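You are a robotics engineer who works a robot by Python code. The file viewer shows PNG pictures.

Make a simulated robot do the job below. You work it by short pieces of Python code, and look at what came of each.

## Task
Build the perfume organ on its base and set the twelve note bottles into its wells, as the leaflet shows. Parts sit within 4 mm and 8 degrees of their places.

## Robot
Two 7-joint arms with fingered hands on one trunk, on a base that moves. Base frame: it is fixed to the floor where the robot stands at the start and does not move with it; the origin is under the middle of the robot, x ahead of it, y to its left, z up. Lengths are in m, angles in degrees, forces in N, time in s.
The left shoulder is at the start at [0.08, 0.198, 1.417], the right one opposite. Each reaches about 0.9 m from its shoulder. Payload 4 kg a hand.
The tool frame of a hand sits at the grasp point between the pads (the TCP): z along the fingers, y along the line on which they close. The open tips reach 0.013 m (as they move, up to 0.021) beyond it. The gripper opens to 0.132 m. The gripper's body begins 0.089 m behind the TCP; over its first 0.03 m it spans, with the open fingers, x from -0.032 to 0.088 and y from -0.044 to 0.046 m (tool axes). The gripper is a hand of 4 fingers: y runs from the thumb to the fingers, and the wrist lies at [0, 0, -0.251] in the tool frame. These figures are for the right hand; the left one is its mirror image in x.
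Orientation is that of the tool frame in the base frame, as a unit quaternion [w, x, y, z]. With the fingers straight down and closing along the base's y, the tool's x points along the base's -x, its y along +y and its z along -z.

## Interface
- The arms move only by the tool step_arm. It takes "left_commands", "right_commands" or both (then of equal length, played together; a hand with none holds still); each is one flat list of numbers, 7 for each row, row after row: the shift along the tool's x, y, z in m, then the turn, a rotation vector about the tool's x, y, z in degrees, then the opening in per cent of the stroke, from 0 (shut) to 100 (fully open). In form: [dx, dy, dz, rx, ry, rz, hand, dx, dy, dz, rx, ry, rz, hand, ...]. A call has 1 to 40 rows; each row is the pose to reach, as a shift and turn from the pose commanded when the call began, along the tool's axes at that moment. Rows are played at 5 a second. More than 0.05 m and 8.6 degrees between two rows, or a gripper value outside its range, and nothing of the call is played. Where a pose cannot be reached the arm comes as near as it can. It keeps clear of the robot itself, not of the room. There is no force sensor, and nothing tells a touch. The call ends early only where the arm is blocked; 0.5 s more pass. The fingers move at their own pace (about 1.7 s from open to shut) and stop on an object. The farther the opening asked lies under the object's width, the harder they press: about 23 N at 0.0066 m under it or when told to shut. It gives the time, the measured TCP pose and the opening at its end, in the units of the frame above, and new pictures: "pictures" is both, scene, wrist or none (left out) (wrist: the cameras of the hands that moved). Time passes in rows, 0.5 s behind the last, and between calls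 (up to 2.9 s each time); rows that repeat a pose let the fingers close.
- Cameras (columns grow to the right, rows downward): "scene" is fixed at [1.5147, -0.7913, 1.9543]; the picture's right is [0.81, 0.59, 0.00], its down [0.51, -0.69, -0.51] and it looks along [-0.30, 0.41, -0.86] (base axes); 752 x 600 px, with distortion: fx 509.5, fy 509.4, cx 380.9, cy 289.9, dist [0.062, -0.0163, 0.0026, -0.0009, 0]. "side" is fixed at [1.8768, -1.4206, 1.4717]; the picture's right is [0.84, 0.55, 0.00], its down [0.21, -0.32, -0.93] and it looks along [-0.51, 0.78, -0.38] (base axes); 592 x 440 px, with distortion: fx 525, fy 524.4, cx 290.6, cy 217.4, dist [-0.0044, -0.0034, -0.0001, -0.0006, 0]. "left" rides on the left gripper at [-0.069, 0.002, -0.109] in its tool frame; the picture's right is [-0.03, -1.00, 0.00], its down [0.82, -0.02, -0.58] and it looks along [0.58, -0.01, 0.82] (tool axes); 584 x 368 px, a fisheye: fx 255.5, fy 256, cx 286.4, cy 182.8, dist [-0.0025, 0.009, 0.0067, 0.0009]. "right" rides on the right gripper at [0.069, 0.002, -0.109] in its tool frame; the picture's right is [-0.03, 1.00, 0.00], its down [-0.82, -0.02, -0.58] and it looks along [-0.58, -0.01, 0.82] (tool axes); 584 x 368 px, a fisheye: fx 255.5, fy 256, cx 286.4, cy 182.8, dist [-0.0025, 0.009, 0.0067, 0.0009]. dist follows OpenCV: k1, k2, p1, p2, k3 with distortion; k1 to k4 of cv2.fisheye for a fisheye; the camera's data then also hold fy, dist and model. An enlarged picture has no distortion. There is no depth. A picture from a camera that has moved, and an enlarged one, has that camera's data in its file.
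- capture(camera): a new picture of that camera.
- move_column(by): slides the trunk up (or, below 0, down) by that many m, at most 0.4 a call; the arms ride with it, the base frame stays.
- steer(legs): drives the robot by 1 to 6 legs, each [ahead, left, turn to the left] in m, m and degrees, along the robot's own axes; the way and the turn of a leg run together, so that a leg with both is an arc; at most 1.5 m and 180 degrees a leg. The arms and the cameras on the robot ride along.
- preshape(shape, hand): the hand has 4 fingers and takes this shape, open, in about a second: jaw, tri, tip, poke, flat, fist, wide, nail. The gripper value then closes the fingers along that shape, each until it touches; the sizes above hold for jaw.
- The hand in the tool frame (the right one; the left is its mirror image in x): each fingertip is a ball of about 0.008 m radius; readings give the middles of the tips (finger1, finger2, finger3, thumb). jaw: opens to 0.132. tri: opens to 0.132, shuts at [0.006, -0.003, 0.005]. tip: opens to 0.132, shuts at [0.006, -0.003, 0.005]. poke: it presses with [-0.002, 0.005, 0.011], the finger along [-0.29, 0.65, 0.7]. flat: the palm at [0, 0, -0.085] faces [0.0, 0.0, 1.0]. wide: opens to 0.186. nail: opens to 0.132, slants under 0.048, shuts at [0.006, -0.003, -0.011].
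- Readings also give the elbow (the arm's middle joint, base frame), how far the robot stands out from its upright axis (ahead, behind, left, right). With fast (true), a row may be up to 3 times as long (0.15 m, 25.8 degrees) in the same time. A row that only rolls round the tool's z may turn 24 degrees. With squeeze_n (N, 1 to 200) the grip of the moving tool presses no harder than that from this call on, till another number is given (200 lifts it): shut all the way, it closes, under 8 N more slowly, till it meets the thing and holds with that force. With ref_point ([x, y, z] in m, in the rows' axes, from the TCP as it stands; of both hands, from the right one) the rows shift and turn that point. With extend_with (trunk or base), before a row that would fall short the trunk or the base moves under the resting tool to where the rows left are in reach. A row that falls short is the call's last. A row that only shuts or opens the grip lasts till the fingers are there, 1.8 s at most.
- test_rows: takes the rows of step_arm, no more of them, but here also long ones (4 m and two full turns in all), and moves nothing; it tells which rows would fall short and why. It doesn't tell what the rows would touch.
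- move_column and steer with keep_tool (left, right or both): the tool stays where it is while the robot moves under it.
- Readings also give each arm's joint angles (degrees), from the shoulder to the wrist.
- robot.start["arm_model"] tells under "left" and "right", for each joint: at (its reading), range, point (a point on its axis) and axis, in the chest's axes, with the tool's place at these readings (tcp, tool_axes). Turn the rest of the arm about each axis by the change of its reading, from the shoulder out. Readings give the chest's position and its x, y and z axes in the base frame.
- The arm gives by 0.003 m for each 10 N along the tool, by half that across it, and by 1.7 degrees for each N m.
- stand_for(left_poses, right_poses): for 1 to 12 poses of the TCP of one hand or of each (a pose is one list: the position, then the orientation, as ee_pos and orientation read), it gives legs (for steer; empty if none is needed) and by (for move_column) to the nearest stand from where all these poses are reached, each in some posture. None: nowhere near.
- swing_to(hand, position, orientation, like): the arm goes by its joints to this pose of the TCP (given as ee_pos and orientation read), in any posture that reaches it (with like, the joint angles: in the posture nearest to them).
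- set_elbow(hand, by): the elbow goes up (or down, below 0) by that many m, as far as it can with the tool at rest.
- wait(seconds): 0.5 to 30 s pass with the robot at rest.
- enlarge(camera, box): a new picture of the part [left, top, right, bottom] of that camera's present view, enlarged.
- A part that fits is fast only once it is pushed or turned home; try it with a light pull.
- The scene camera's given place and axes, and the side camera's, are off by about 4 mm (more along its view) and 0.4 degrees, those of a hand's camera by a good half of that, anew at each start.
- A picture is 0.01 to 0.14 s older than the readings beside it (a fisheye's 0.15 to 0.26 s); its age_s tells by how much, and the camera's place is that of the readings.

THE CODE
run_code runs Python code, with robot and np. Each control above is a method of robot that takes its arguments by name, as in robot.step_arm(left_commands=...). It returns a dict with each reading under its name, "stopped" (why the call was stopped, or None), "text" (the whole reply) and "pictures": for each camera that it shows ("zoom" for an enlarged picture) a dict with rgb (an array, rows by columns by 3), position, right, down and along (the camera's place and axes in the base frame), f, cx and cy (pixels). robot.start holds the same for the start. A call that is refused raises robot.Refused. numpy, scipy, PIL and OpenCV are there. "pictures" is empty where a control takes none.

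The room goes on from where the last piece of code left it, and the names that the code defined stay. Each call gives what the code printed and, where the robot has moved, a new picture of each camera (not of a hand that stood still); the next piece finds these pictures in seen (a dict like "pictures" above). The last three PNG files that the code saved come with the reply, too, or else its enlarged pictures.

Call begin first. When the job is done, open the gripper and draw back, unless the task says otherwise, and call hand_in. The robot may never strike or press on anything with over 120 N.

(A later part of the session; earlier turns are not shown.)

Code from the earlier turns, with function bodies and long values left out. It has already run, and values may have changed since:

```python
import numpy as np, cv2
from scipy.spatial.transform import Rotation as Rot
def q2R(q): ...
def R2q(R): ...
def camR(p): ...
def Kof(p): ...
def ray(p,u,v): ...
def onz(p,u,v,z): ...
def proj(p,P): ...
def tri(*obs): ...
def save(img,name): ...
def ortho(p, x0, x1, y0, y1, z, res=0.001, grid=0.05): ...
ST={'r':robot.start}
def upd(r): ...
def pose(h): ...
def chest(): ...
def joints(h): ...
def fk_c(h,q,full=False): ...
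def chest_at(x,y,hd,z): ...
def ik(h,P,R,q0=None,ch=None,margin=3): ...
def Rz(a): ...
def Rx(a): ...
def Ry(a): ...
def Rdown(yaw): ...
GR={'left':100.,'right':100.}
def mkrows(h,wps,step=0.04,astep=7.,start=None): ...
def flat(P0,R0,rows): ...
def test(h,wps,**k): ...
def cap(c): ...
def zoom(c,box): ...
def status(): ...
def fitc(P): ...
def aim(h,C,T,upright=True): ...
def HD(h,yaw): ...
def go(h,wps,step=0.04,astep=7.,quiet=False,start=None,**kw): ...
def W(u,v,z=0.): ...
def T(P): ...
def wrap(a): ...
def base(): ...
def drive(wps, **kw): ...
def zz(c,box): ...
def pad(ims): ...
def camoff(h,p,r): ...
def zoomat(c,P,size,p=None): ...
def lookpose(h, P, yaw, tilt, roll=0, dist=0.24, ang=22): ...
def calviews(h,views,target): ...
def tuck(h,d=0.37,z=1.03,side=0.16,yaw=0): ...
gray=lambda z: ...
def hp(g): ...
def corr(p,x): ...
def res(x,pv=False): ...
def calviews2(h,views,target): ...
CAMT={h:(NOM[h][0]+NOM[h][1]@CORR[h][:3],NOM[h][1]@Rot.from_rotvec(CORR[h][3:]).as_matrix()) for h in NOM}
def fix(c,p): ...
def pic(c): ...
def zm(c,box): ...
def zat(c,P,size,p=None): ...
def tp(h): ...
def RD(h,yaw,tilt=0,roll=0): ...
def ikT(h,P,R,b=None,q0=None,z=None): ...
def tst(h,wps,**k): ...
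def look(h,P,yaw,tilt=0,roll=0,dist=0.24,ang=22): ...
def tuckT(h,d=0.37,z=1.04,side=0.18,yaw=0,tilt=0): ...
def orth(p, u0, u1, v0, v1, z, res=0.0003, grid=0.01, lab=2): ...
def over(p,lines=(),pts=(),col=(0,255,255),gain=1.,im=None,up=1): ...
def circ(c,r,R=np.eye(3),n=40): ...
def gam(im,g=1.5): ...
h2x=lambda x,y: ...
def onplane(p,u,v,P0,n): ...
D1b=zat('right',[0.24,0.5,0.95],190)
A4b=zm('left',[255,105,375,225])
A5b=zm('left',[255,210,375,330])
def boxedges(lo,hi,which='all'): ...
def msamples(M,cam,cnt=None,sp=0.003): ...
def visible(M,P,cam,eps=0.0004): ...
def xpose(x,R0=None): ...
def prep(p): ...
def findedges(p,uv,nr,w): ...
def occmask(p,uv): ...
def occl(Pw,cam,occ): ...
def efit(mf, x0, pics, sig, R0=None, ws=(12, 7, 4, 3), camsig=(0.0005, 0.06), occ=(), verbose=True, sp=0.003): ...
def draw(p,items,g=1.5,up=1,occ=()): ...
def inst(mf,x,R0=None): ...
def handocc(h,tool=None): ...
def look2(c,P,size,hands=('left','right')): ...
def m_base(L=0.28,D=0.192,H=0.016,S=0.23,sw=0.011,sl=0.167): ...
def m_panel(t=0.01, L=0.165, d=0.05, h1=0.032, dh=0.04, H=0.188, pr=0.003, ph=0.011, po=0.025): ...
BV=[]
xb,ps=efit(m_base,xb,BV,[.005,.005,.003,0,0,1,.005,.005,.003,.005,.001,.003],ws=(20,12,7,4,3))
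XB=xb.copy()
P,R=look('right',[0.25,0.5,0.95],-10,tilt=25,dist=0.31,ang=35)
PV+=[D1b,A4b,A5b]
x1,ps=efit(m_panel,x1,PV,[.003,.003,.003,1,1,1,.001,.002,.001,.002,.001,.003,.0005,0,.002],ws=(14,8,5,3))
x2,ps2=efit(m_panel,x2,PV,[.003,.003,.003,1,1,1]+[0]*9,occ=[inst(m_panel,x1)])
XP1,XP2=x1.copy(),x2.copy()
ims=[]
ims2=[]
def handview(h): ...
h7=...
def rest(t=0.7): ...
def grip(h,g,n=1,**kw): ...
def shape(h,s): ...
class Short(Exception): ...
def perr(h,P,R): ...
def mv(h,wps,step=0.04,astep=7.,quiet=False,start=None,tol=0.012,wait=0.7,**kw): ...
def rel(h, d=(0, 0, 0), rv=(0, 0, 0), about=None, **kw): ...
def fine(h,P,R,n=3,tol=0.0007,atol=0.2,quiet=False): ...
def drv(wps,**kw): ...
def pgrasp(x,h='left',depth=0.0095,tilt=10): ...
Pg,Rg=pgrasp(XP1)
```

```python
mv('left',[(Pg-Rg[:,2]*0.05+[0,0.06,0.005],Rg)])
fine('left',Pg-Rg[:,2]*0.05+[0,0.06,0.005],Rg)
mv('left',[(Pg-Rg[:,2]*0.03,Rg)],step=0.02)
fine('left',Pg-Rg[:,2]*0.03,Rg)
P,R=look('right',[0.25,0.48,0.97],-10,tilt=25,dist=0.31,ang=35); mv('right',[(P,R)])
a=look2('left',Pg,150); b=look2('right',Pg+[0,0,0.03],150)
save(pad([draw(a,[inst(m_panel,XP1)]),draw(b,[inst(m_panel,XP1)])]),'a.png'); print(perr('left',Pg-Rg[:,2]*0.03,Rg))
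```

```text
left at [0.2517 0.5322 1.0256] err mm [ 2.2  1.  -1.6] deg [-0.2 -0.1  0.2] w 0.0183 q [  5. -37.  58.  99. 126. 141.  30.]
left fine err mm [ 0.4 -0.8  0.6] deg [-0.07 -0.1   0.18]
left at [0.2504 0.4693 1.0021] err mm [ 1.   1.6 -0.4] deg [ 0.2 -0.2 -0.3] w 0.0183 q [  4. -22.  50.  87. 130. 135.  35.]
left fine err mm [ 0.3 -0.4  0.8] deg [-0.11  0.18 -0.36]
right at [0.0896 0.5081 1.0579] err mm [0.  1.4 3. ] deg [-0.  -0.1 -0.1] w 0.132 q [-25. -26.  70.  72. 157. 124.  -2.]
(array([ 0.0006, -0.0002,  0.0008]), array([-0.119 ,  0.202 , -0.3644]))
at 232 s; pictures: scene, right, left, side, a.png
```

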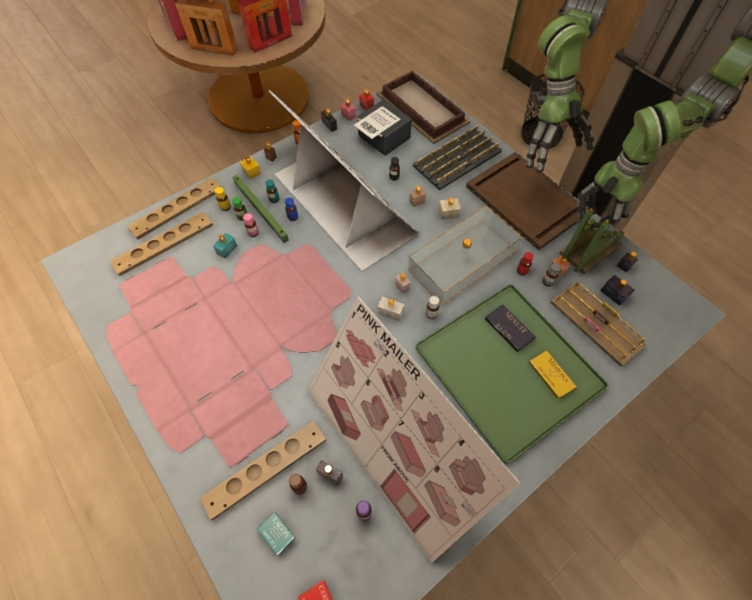

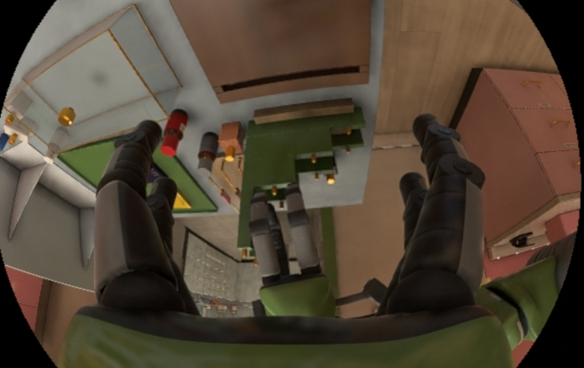

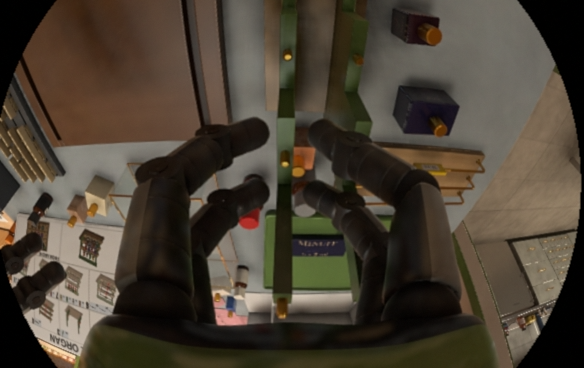

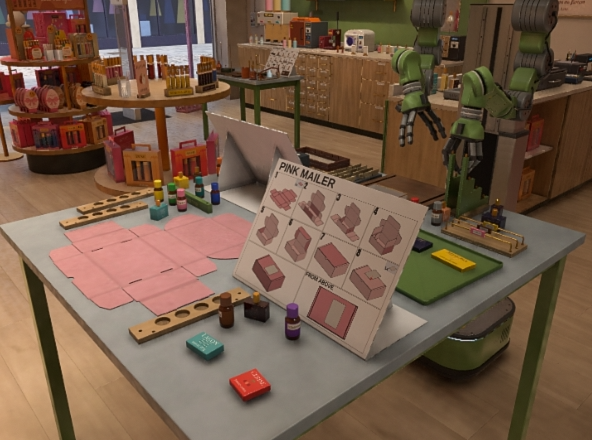

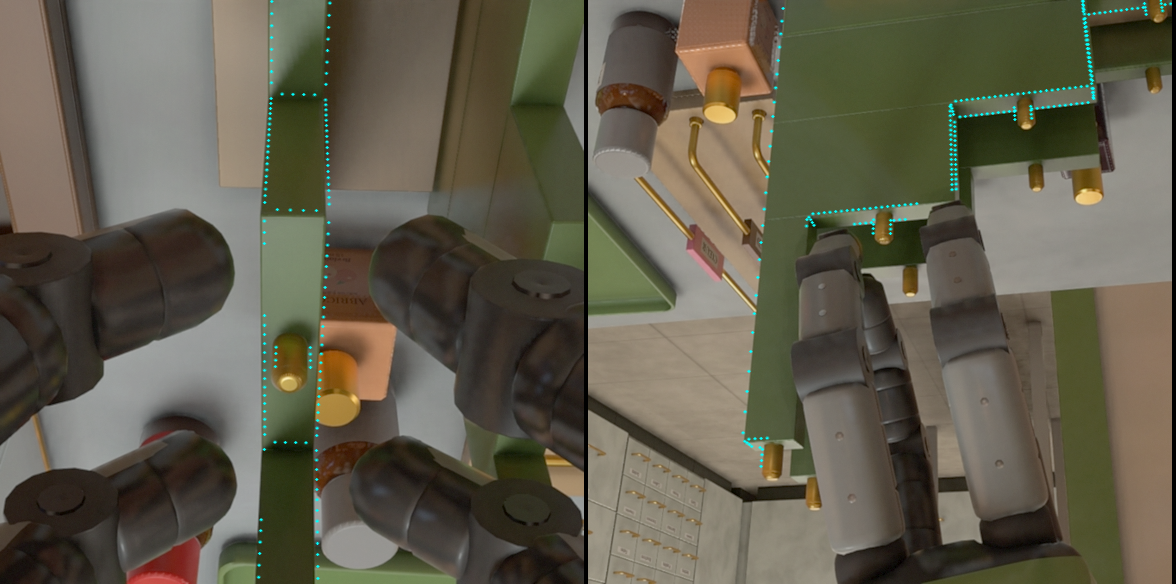

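```python
mv('left',[(Pg+[-0.0007,0,0],Rg)],step=0.008)
a=look2('left',Pg,150)
print(grip('left',0,squeeze_n=20))
a2=look2('left',Pg,150); b=look2('right',Pg+[0,0,0.0],150)
save(pad([draw(a,[inst(m_panel,XP1),inst(m_panel,XP2)]),draw(a2,[inst(m_panel,XP1),inst(m_panel,XP2)]),draw(b,[inst(m_panel,XP1)])]),'a.png'); print(perr('left',Pg,Rg))
```

```text
left at [0.2484 0.4632 0.9728] err mm [-0.2  0.8 -0.1] deg [0.  0.2 0.2] w 0.0183 q [  4. -19.  44.  87. 135. 128.  40.]
(0.0064, [[-0.0178, 0.0105, 0.005], [0.0174, 0.01, 0.0046], [0.0183, -0.0097, 0.0043], [-0.0181, -0.0103, 0.0048]])
(array([-0.0006,  0.0011,  0.0001]), array([0.0104, 0.202 , 0.1952]))
at 236 s; pictures: scene, left, side, a.png
```

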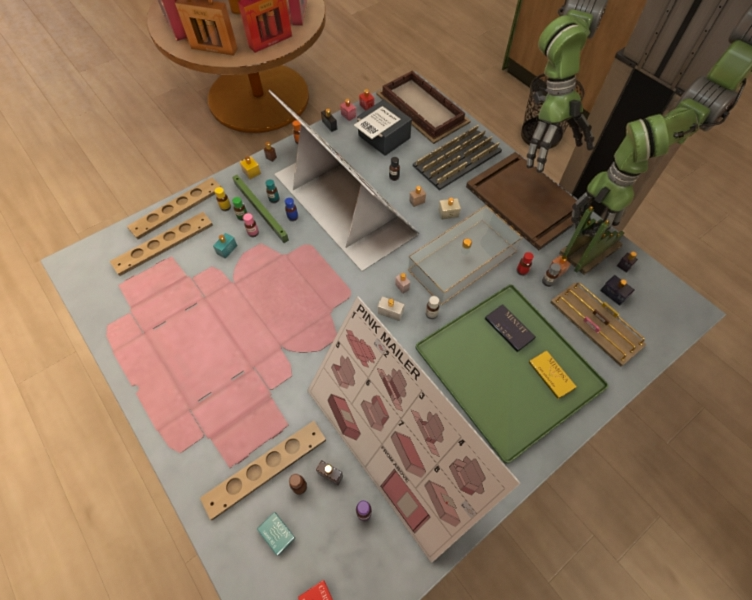

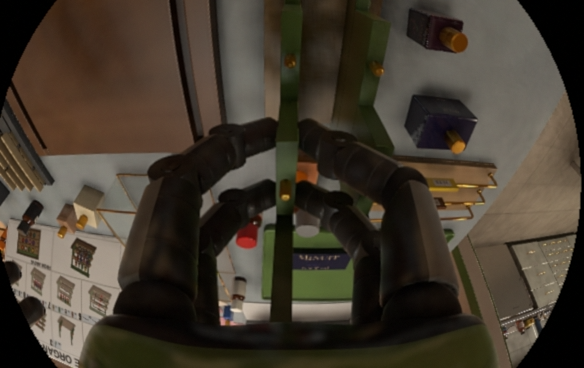

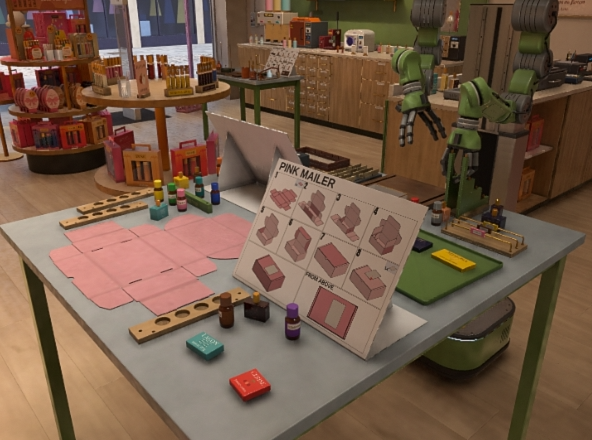

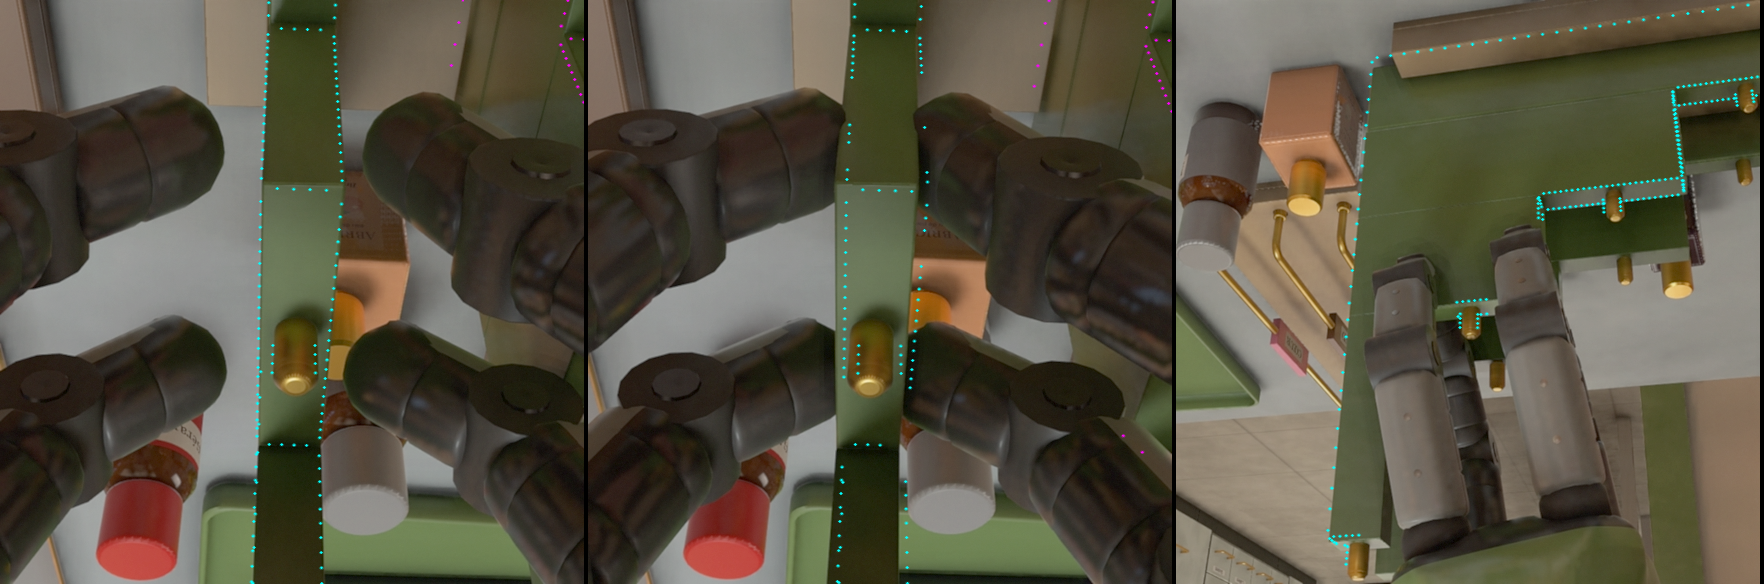

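```python
def topose(t,R,R0=None): 
    Q=R if R0 is None else R@R0.T
    return np.r_[t,np.degrees(Rot.from_matrix(Q).as_rotvec())]
def inhand(tool,t,R): P,Rt=tool; return Rt.T@(t-P),Rt.T@R
def held(tool,G): P,Rt=tool; return P+Rt@G[0],Rt@G[1]
def toolfor(t,R,G): Rt=R@G[1].T; return t-Rt@G[0],Rt
G=inhand(tp('left'),*xpose(XP1)); PD=XP1[6:].copy()
rel('left',[0,0,0.04],step=0.006)
def panelviews(h,G,o):
    t,R=held(tp(h),G); V=[look2(h,t+R@[0,0.01,0.075],130),look2(h,t+R@[0,-0.07,0.14],130)]
    V+=[look2(o,t+R@[0,0.03,0.03],130),look2(o,t+R@[0,-0.05,0.1],170)]; return V,np.r_[topose(t,R),PD]
V,x=panelviews('left',G,'right')
x,ps=efit(m_panel,x,V,[.003,.003,.003,2,2,2]+[0]*9,ws=(16,10,6,3))
G=inhand(ps[0]['tool'],*xpose(x))
save(pad([draw(p,[inst(m_panel,x)]) for p in ps[:3]]),'a.png')
```

```text
left at [0.2466 0.4624 1.0136] err mm [-2.2 -1.1  0.7] deg [-0.  -0.  -0.1] w 0.0064 q [  3. -20.  52.  87. 128. 138.  34.]
fit [ 0.2484  0.5024  0.9048 -0.5423 -1.0729 -0.6033  0.0098  0.165   0.0498  0.0355  0.04    0.1912  0.0029  0.011   0.0249] 
  sd [0.0004 0.0004 0.0004 0.08   0.096  0.0937 0.     0.     0.     0.     0.     0.     0.     0.     0.    ] 
  n [95, 53, 133, 157] med [0.25, 0.26, 0.63, 0.28]
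at 239 s; pictures: scene, left, side, a.png
```

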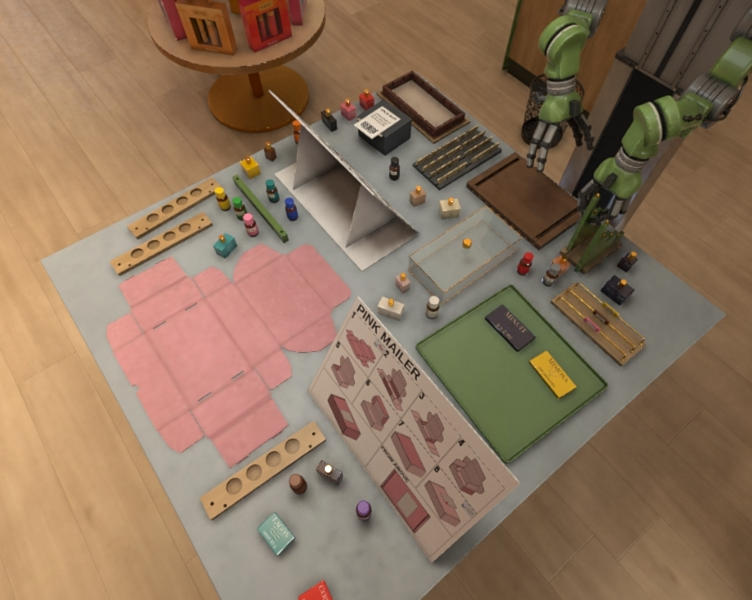

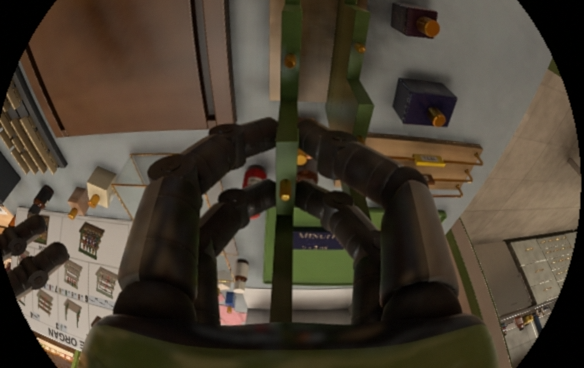

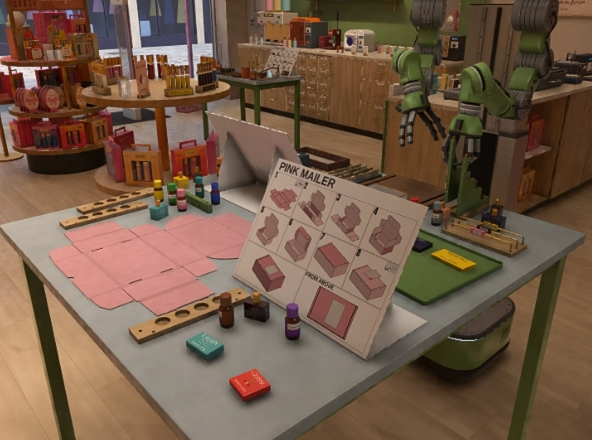

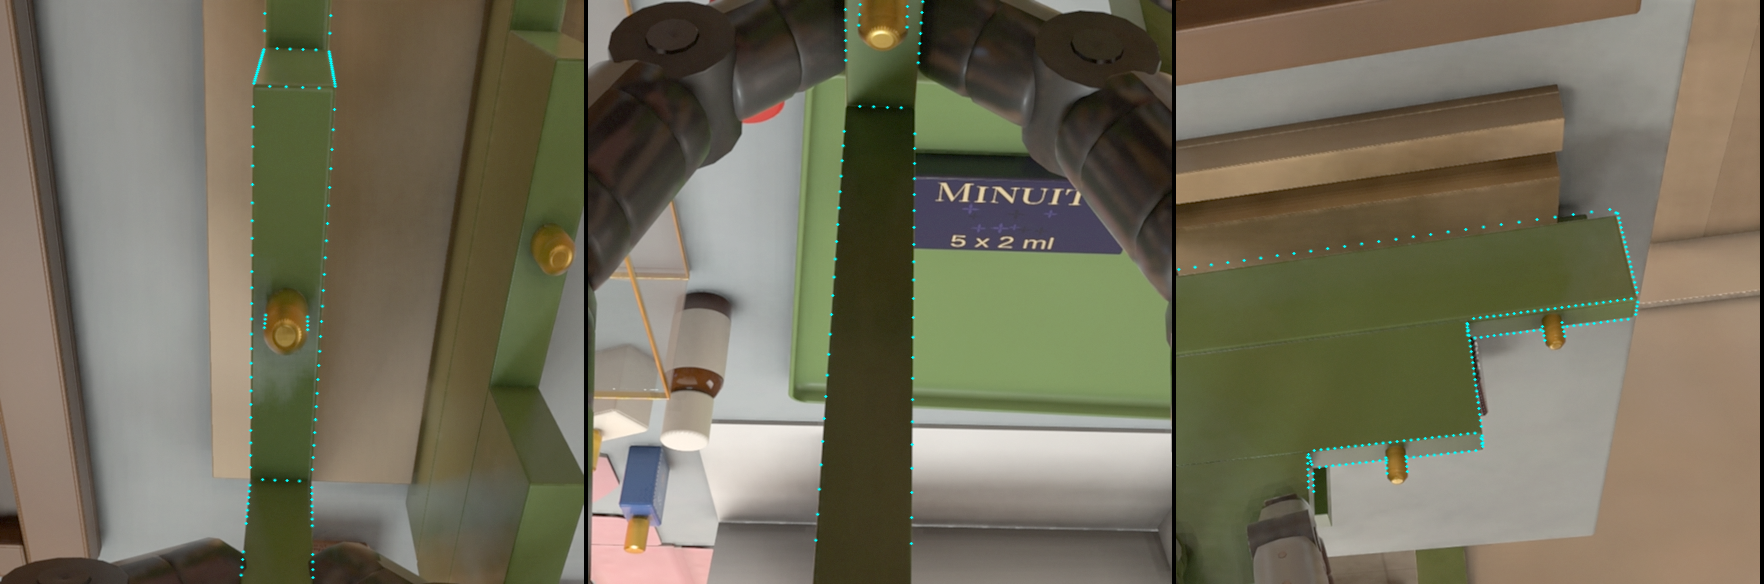

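```python
x[9]=0.034; x[11]=0.1897; x[2]+=0.0015
x,ps=efit(m_panel,x,V,[.003,.003,.003,2,2,2,0,0,0,.002,0,.002,0,0,0],ws=(6,4,3)); PD=x[6:].copy()
G=inhand(ps[0]['tool'],*xpose(x))
mv('right',[([-0.06,0.53,1.04],RD('right',-15,20))])
drv([(-0.14,0.93,-90)])
tb,Rb=xpose(XB)
def slot(s,z): return tb+Rb@np.array([s*0.115,0,z]),Rb
P,R=toolfor(*slot(-1,0.028),G); mv('left',[(P,R)],step=0.02)
P,R=look('right',slot(-1,0.02)[0],-20,tilt=20,dist=0.28,ang=25); print(P); mv('right',[(P,R)])
P,R=toolfor(*slot(-1,0.012),G); mv('left',[(P,R)],step=0.01); fine('left',P,R)
```

```text
fit [ 0.2483  0.5024  0.9076 -0.5424 -1.0828 -0.5913  0.0098  0.165   0.0498  0.0328  0.04    0.1885  0.0029  0.011   0.0249] 
  sd [0.0004 0.0004 0.0005 0.0833 0.0924 0.0871 0.     0.     0.     0.0002 0.     0.0003 0.     0.     0.    ] 
  n [95, 53, 150, 171] med [0.26, 0.28, 0.42, 0.27]
right at [-0.0631  0.5314  1.0388] err mm [-3.1  1.4 -1.2] deg [-0.  -0.1  0.3] w 0.132 q [ -4. -45.  78.  79. 151. 132. -23.]
base [ -0.1374   0.9344 -89.75  ]
left at [-0.0624  0.4588  1.0127] err mm [0.6 2.6 1.8] deg [-0.2 -0.   0.1] w 0.0065 q [-18. -13.  46.  84. 125. 139.  54.]
[-0.1564  0.5295  1.0161]
right at [-0.1596  0.5299  1.0169] err mm [-3.2  0.4  0.8] deg [-0.  -0.  -0.1] w 0.132 q [-18. -39.  69.  82. 154. 122.   0.]
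left at [-0.0632  0.4542  0.9933] err mm [-0.2 -2.  -1.6] deg [0.  0.1 0.1] w 0.0065 q [-18. -11.  42.  84. 128. 134.  57.]
left fine err mm [-0.2 -1.7  0.8] deg [ 0.16 -0.07 -0.44]
at 253 s; pictures: scene, right, left, side
```

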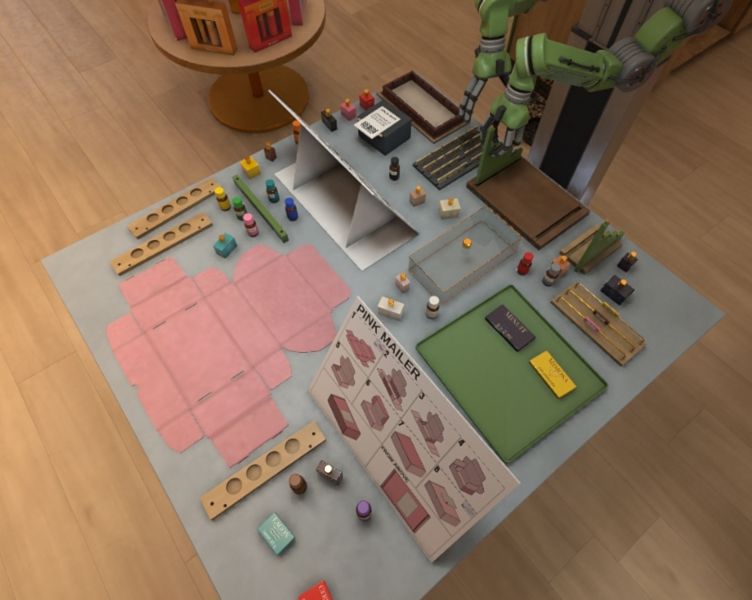

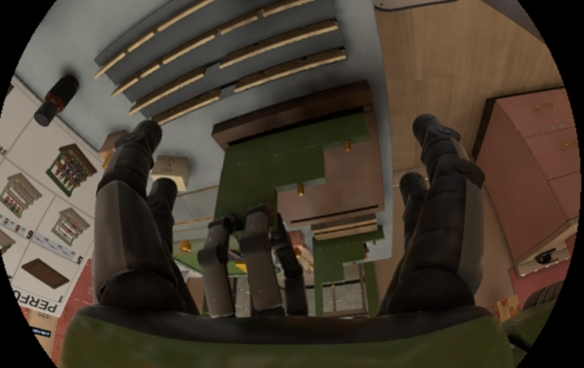

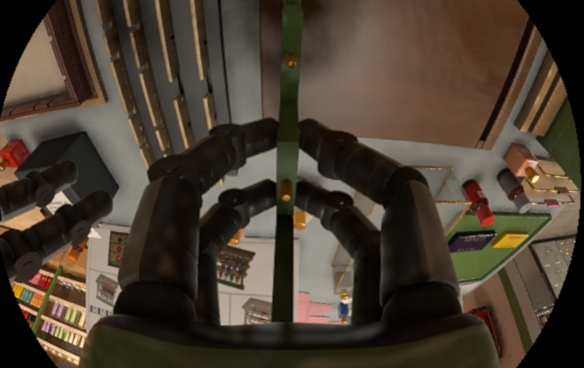

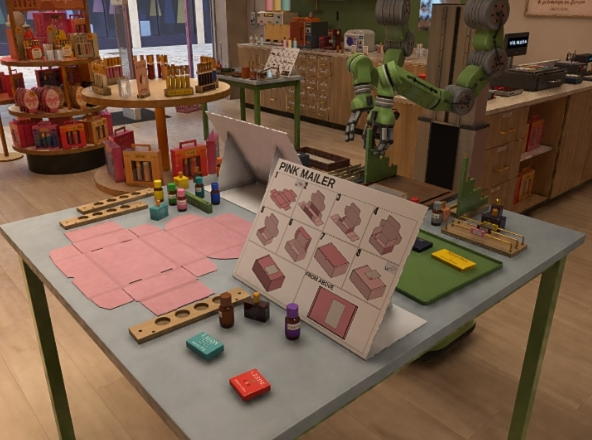

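```python
h8=r'''
def mfit(objs,pics,ws=(12,7,4,3),camsig=(0.0006,0.07),verbose=True,sp=0.003):
    # objs: list of (model function, x0, sigma[, R0]); returns list of x, corrected pictures
    O=[]; k=0
    for o in objs:
        x0=np.array(o[1],float); sg=np.zeros(len(x0)); s_=np.array(o[2] if o[2] is not None else [],float); sg[:len(s_)]=s_; fr=np.where(sg>0)[0]
        O.append((o[0],x0,sg,fr,k,o[3] if len(o)>3 else None)); k+=len(fr)
    nf=k; keys=[]; gi=[]
    for p in pics:
        kk=tuple(np.round(p['position'],5))
        if kk not in keys: keys.append(kk)
        gi.append(keys.index(kk))
    y=np.zeros(nf+6*len(keys)); cs=np.array([camsig[0]]*3+[np.radians(camsig[1])]*3)
    def getx(y,j):
        mf,x0,sg,fr,k,R0=O[j]; x=x0.copy(); x[fr]+=y[k:k+len(fr)]*sg[fr]; return x
    def getp(y,i): return corr(pics[i],y[nf+6*gi[i]:nf+6*gi[i]+6]*cs*pics[i].get('cs',1))
    for w in ws:
        I=[inst(O[j][0],getx(y,j),O[j][5]) for j in range(len(O))]; dat=[]
        for i,p0 in enumerate(pics):
            p=getp(y,i)
            for j,(M,t,R) in enumerate(I):
                if not (M.get('segs') or M.get('circ') or M.get('cyl')): continue
                cam=(p['position']-t)@R; P,Tn,cnt=msamples(M,cam,sp=sp); Pw=P@R.T+t
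                uv=proj(p,Pw); ok=occmask(p,uv)&((Pw-p['position'])@p['along']>0.01)
                idx=np.where(ok)[0]
                if len(idx)==0: continue
                idx=idx[occl(Pw[idx],p['position'],I+list(p0.get('occ',[])))]
                if len(idx)==0: continue
                d=proj(p,Pw[idx]+Tn[idx]@R.T*1e-4)-uv[idx]; d/=np.linalg.norm(d,axis=1)[:,None]+1e-12; nr=np.stack([-d[:,1],d[:,0]],1)
                s,g=findedges(p0,uv[idx],nr,w); gd=g>0.008
                if gd.sum()==0: continue
                dat.append(dict(i=i,j=j,cnt=cnt,idx=idx[gd],q=(uv[idx]+s[:,None]*nr)[gd],nr=nr[gd],wt=np.minimum(g[gd]/0.04,1),P=P[idx[gd]]))
        def r1(y,d,dims=False):
            x=getx(y,d['j']); p=getp(y,d['i']); t,R=xpose(x,O[d['j']][5]); P=d['P']
            if len(O[d['j']][3]) and O[d['j']][3].max()>5: P=msamples(O[d['j']][0](*x[6:]),(p['position']-t)@R,d['cnt'])[0][d['idx']]
            return ((proj(p,P@R.T+t)-d['q'])*d['nr']).sum(1)
        wt=np.concatenate([d['wt'] for d in dat]); c_=max(0.7,w/5); Js=[]
        for d in dat:
            r0=r1(y,d); J=np.zeros((len(r0),len(y))); o=O[d['j']]
            for c in list(range(o[4],o[4]+len(o[3])))+list(range(nf+6*gi[d['i']],nf+6*gi[d['i']]+6)):
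                e=np.zeros(len(y)); e[c]=1e-3; J[:,c]=(r1(y+e,d)-r0)/1e-3
            Js.append(J)
        J=np.vstack(Js)
        for it in range(2):
            r0=np.concatenate([r1(y,d) for d in dat]); dy=np.zeros(len(y))
            for k in range(6):
                ww=wt/(1+((r0+J@dy)/(c_*(2 if k<2 and it==0 else 1)))**2)/(1.5**2); A=J.T@(J*ww[:,None])+np.eye(len(y)); dy=-np.linalg.solve(A,J.T@(ww*r0)+y)
            y=y+dy
    sd=np.sqrt(np.diag(np.linalg.inv(A))); xs=[getx(y,j) for j in range(len(O))]
    if verbose:
        for j,o in enumerate(O):
            rr=[r1(y,d) for d in dat if d['j']==j]
            if not rr: continue
            if len(o[3]): print('obj',j,xs[j][:max(6,o[3].max()+1)],'sd',np.round(sd[o[4]:o[4]+len(o[3])]*o[2][o[3]]*np.where((o[3]>2)&(o[3]<6),1,1000),2))
            print('   obj',j,'n',[len(a) for a in rr],'med',[round(float(np.median(np.abs(a))),2) for a in rr])
    ps=[getp(y,i) for i in range(len(pics))]
    for p in ps:
        if p['cam'] in CAMT:
            c=p['cam']; R=camR(p)@CAMT[c][1].T; p['tool']=(p['position']-R@CAMT[c][0],R)
    return xs,ps
def drawall(ps,I,name='a.png',g=1.5):
    ims=[draw(p,I,g=g,occ=I) for p in ps]
    for n,i in zip([name,'b.png','c.png'],range(0,len(ims),3)): save(pad(ims[i:i+3]),n)
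def relerr(x,t,R,R0=None):
    tt,RR=xpose(x,R0); return (tt-t),np.degrees(Rot.from_matrix(RR@R.T).as_rotvec())
'''
open('/workdir/h8.py','w').write(h8); exec(h8)
FREE=[.002,.002,.002,1,1,1]
def measure_panel(s,h='left',o='right',extra=[],show=True):
    global G
    t,R=held(tp(h),G); V=[look2(h,t+R@[0,0.0,0.06],150),look2(o,t+R@[0,0.05,0.01],110),look2(o,t+R@[0,-0.05,0.02],110),look2(h,t+R@[0,-0.07,0.14],130)]
    xs,ps=mfit([(m_panel,np.r_[topose(t,R),PD],FREE),(m_base,XB,None)]+extra,V)
    x=xs[0]; G=inhand(V[0]['tool'],*held(V[0]['tool'],inhand(ps[0]['tool'],*xpose(x))))
    e,ea=relerr(x,*slot(s,0)); print('offset mm',np.round(e*1000,1),'deg',np.round(ea,2))
    if show: drawall(ps[:3],[inst(m_panel,x),inst(m_base,XB)])
    return x,e,ea
x,e,ea=measure_panel(-1)
```

```text
obj 0 [-0.0628  0.4971  0.8886  0.2429  0.4606 -1.5857] sd [0.12 0.11 0.15 0.08 0.07 0.07]
   obj 0 n [110, 117, 69, 42] med [0.32, 0.3, 0.24, 0.34]
   obj 1 n [22, 68, 38] med [0.39, 0.39, 0.32]
offset mm [ 0.3 -0.2 11.5] deg [ 0.25  0.46 -0.78]
at 253 s; pictures: a.png
```

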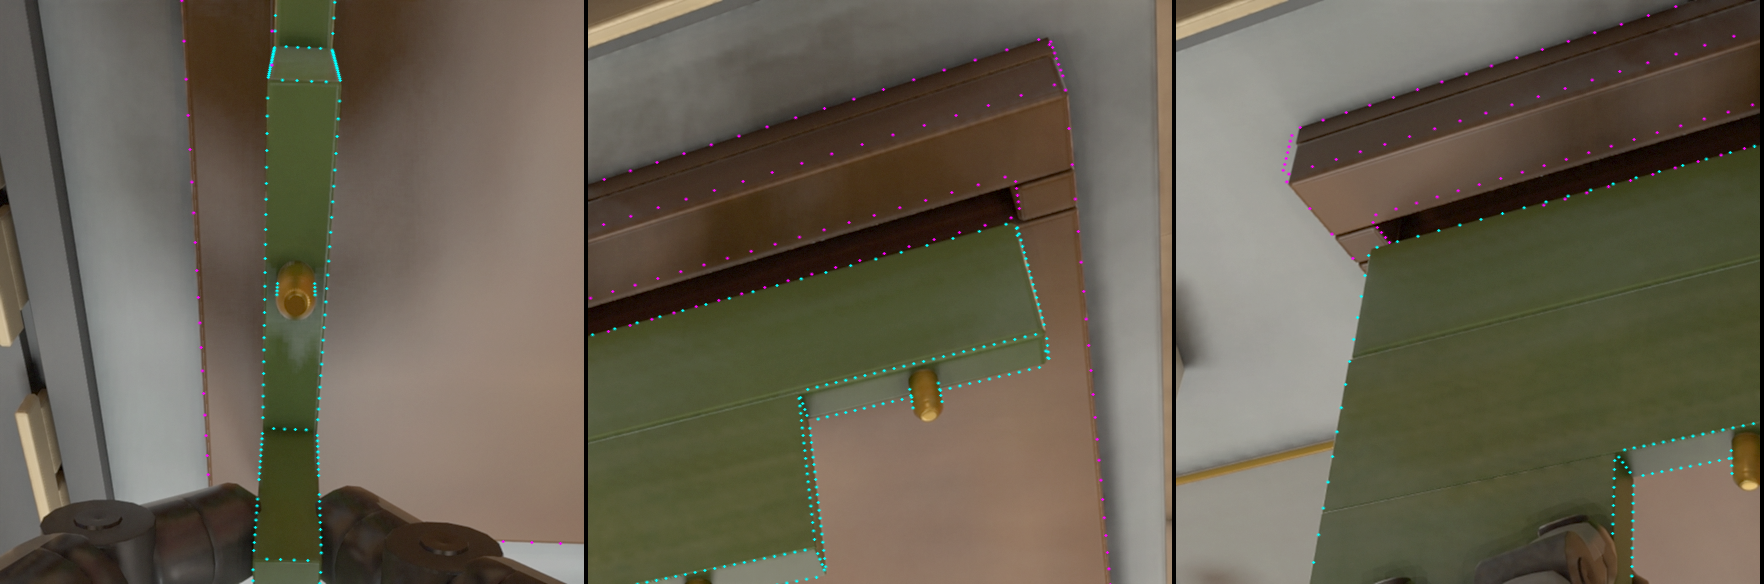

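```python
t,R=held(tp('left'),G); V=[look2('left',t+R@[0,0.0,0.06],150),look2('right',t+R@[0,0.05,0.01],110),look2('right',t+R@[0,-0.05,0.02],110),look2('left',t+R@[0,-0.07,0.14],130)]
xb=XB.copy(); xb[8]=0.020
xs,ps=mfit([(m_panel,np.r_[topose(t,R),PD],FREE),(m_base,xb,None)],V,ws=(8,5,3))
xs,ps=mfit([(m_base,xb,[.002,.002,.002,0,0,.3,.002,.002,.002,.001,.0005,.002])],BV+[dict(v,occ=v['occ']+[inst(m_panel,xs[0])]) for v in V[:3]]+[D1b],ws=(8,5,3))
xb=xs[0]
drawall(ps[8:11],[inst(m_base,xb)])
```

```text
obj 0 [-0.0631  0.497   0.8865  0.5642  0.6554 -1.8023] sd [0.14 0.16 0.18 0.1  0.09 0.08]
   obj 0 n [105, 72, 60, 48] med [0.55, 0.86, 0.77, 0.33]
   obj 1 n [22, 75, 64] med [0.57, 0.25, 0.15]
obj 0 [ 0.0519  0.4963  0.8788  0.      0.     -0.8346  0.2791  0.1912  0.0199  0.2297  0.0114  0.1678] sd [0.31 0.3  0.62 0.04 0.55 0.46 0.14 0.49 0.06 0.42]
   obj 0 n [68, 68, 78, 78, 74, 71, 69, 70, 22, 78, 63, 108] med [0.28, 0.28, 0.11, 0.16, 0.3, 0.4, 0.09, 0.24, 0.34, 0.27, 0.09, 0.32]
at 253 s; pictures: a.png
```

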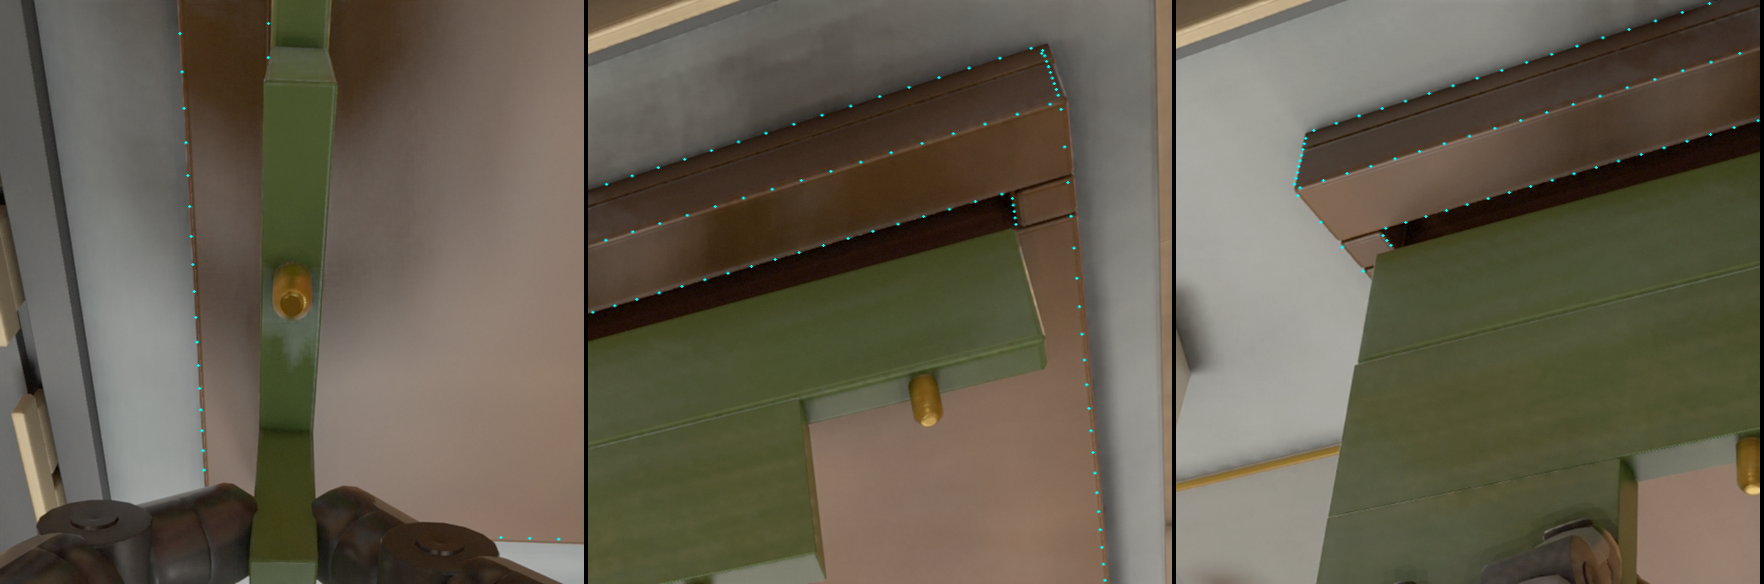

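```python
XB=xb.copy(); XB[2]=0.8792; XB[9]=0.230; tb,Rb=xpose(XB)
G=inhand(tp('left'),*xpose(np.array([-0.0628,0.4971,0.8896,0.24,0.46,-1.58])))
x,e,ea=measure_panel(-1,show=False)
rel('left',np.array([0,0,0.004])-e,-ea,about=x[:3])
x,e,ea=measure_panel(-1)
```

```text
obj 0 [-0.0629  0.4968  0.8879  0.1381  0.57   -1.7308] sd [0.12 0.11 0.14 0.08 0.07 0.07]
   obj 0 n [111, 115, 69, 52] med [0.4, 0.53, 0.58, 0.48]
   obj 1 n [22, 78, 65] med [0.51, 0.32, 0.1]
offset mm [ 0.1 -1.1  8.7] deg [ 0.14  0.57 -0.9 ]
left at [-0.0627  0.4578  0.9899] err mm [ 1.1  1.9 -1.2] deg [-0.2  0.2  0.2] w 0.0065 q [-19. -12.  42.  85. 128. 134.  58.]
obj 0 [-0.0634  0.4979  0.8838  0.0663  0.2048 -0.5451] sd [0.11 0.11 0.14 0.08 0.07 0.07]
   obj 0 n [106, 113, 70, 53] med [0.32, 0.41, 0.36, 0.29]
   obj 1 n [19, 78, 67] med [0.41, 0.28, 0.11]
offset mm [-0.3 -0.1  4.6] deg [0.07 0.2  0.29]
at 254 s; pictures: scene, left, side, a.png
```

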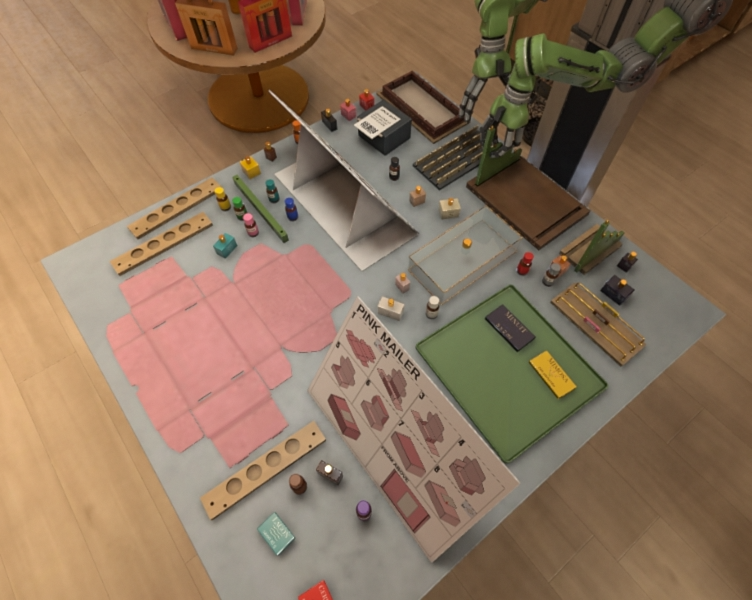

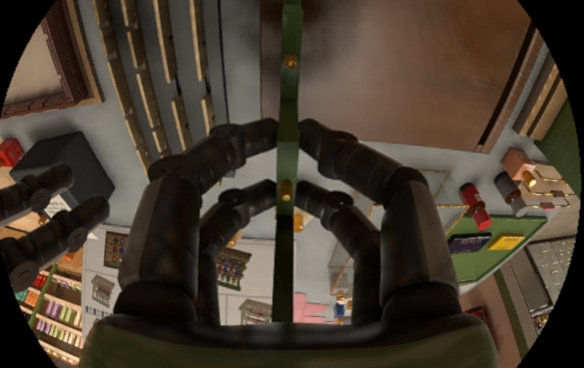

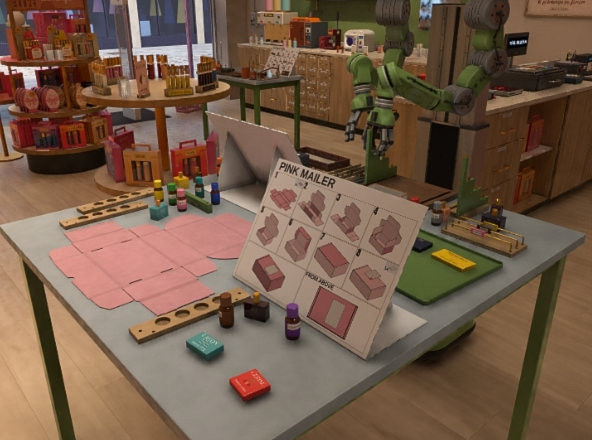

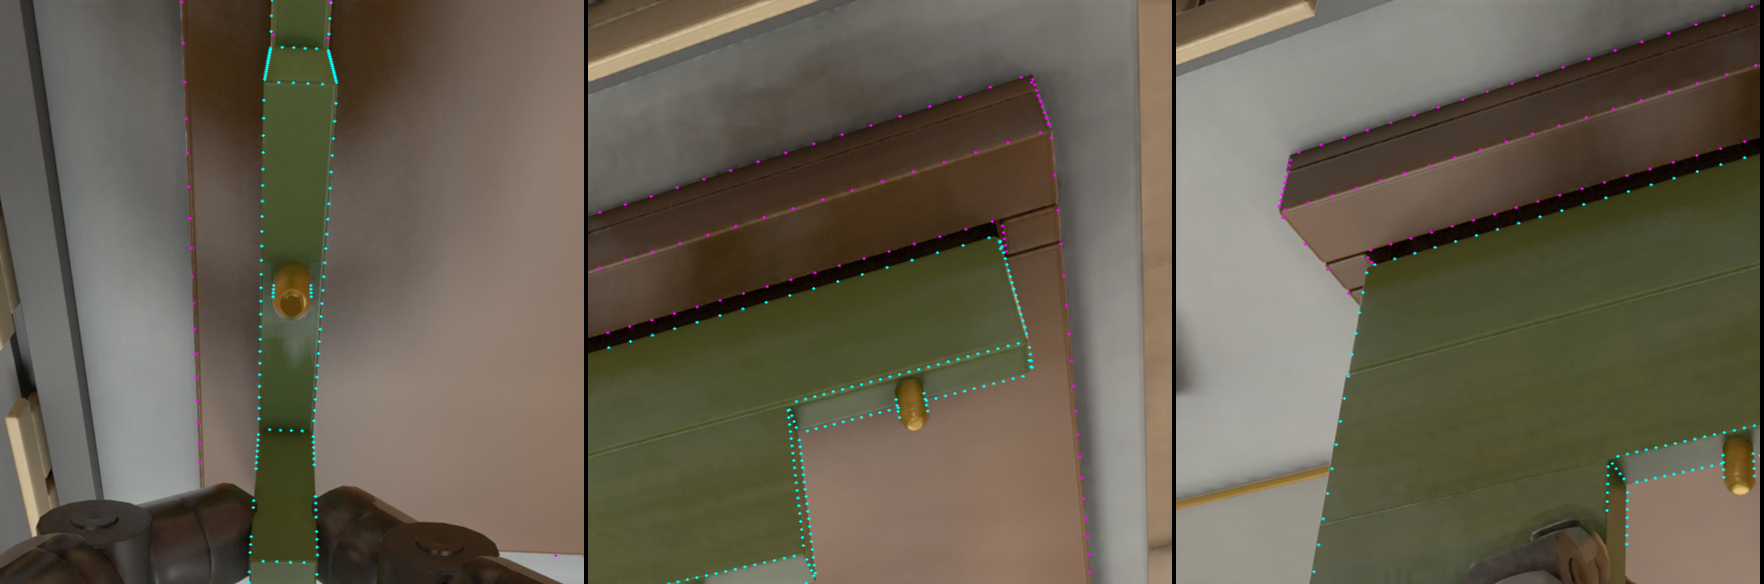

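```python
rel('left',[0.0002,0,-0.008],[0,-0.1,-0.22],about=x[:3],step=0.002)
x,e,ea=measure_panel(-1)
```

```text
left at [-0.0627  0.458   0.9825] err mm [0.1 0.2 0.6] deg [0.1 0.2 0.1] w 0.0065 q [-19. -12.  41.  85. 129. 132.  59.]
obj 0 [-0.0633  0.4979  0.8753  0.1895  0.192  -0.791 ] sd [0.13 0.12 0.14 0.09 0.09 0.08]
   obj 0 n [105, 103, 52, 53] med [0.42, 0.52, 0.58, 0.26]
   obj 1 n [18, 77, 67] med [0.52, 0.3, 0.16]
offset mm [-0.2 -0.  -3.9] deg [0.19 0.19 0.04]
at 256 s; pictures: scene, left, side, a.png
```

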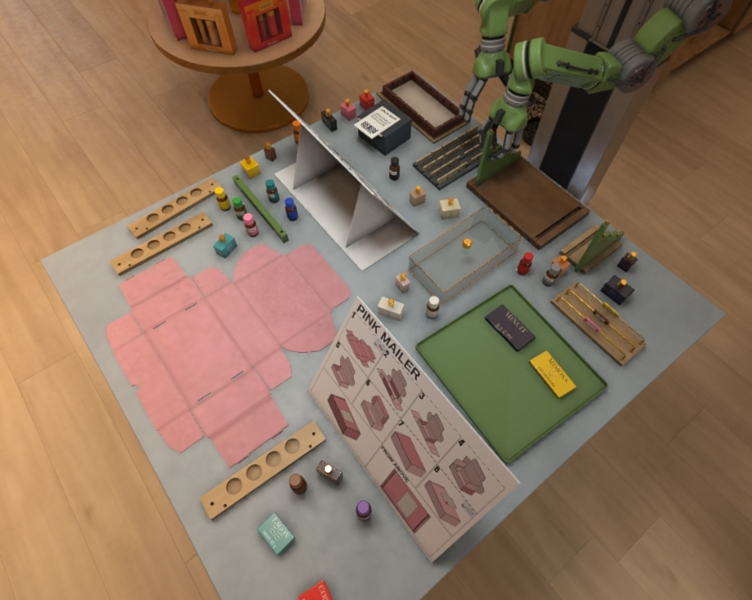

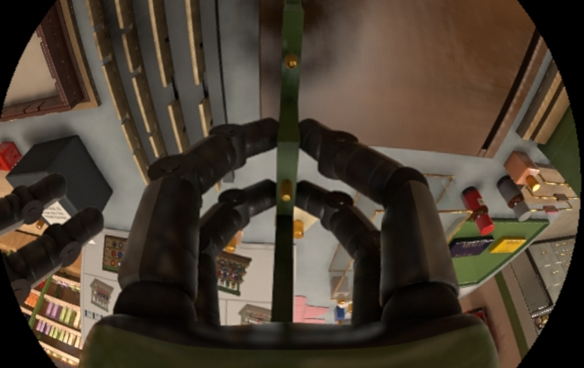

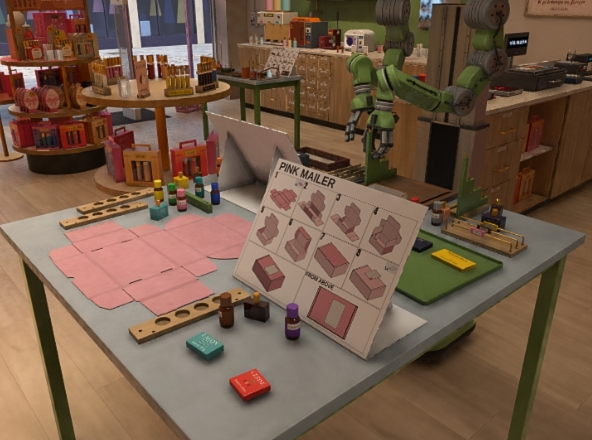

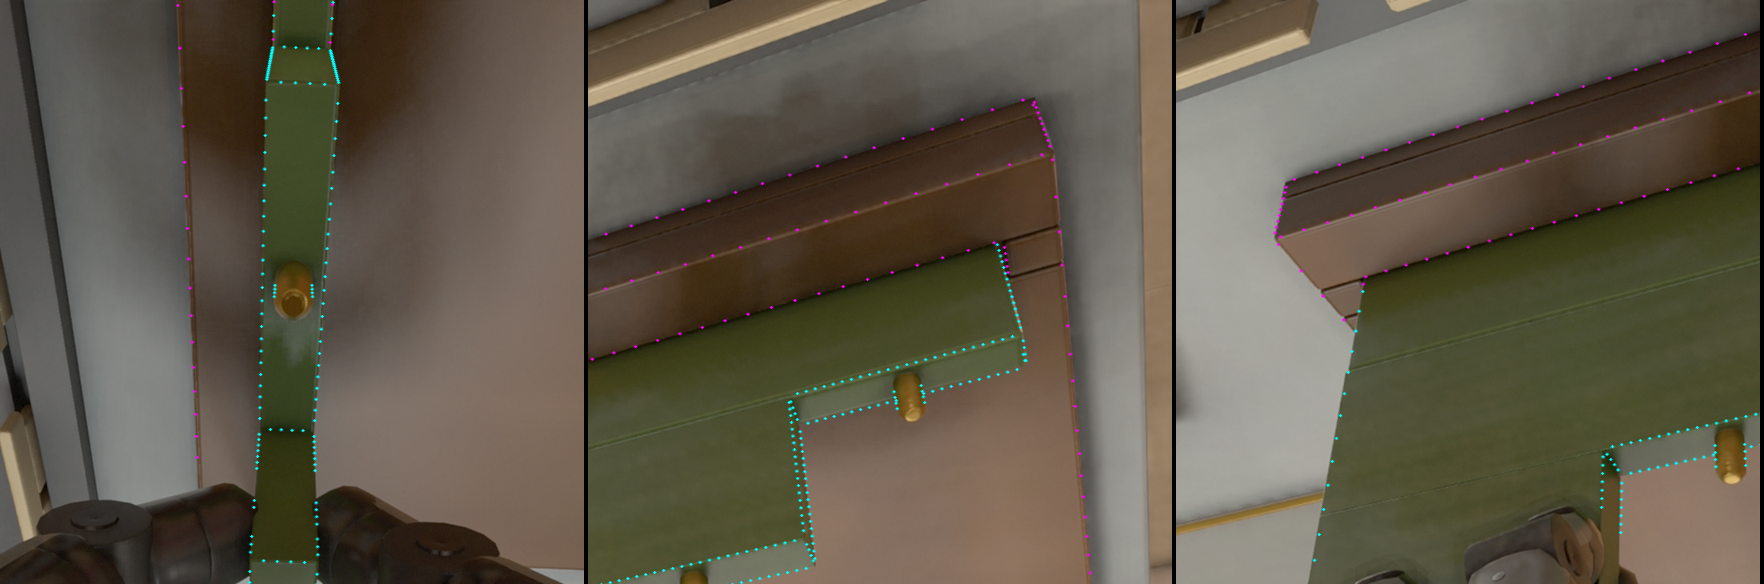

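```python
for dz in (0.008,0.003,0.003):
    rel('left',[0,0,-dz],step=0.002)
    x,e,ea=measure_panel(-1,show=dz<0.004)
```

```text
left at [-0.064   0.4576  0.9742] err mm [-1.2 -0.4 -0.3] deg [ 0.  -0.1  0. ] w 0.0067 q [-19. -11.  39.  85. 130. 130.  61.]
obj 0 [-0.0634  0.498   0.8674  0.0711 -0.0863 -0.8198] sd [0.13 0.13 0.14 0.09 0.1  0.08]
   obj 0 n [107, 106, 52, 44] med [0.42, 0.44, 0.43, 0.28]
   obj 1 n [19, 76, 67] med [0.43, 0.3, 0.13]
offset mm [ -0.3   0.  -11.8] deg [ 0.07 -0.09  0.01]
left at [-0.0652  0.459   0.9733] err mm [-1.2  1.4  2.1] deg [-0.1 -0.2 -0.1] w 0.0067 q [-19. -11.  39.  85. 131. 130.  61.]
obj 0 [-0.0633  0.4985  0.8666  0.1483 -0.4536 -0.8338] sd [0.13 0.13 0.14 0.09 0.1  0.09]
   obj 0 n [103, 104, 52, 44] med [0.47, 0.38, 0.57, 0.2]
   obj 1 n [19, 75, 67] med [0.62, 0.32, 0.17]
offset mm [ -0.3   0.5 -12.6] deg [ 0.15 -0.45  0.  ]
left at [-0.0648  0.458   0.9717] err mm [ 0.4 -1.   1.4] deg [-0.  -0.2 -0.2] w 0.0068 q [-19. -11.  39.  85. 130. 130.  61.]
obj 0 [-0.0634  0.4979  0.8664  0.0327 -0.4416 -1.0399] sd [0.13 0.13 0.14 0.1  0.1  0.08]
   obj 0 n [103, 106, 50, 54] med [0.37, 0.38, 0.48, 0.34]
   obj 1 n [19, 75, 68] med [0.44, 0.34, 0.24]
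offset mm [ -0.3  -0.  -12.8] deg [ 0.03 -0.44 -0.21]
at 261 s; pictures: scene, left, side, a.png
```

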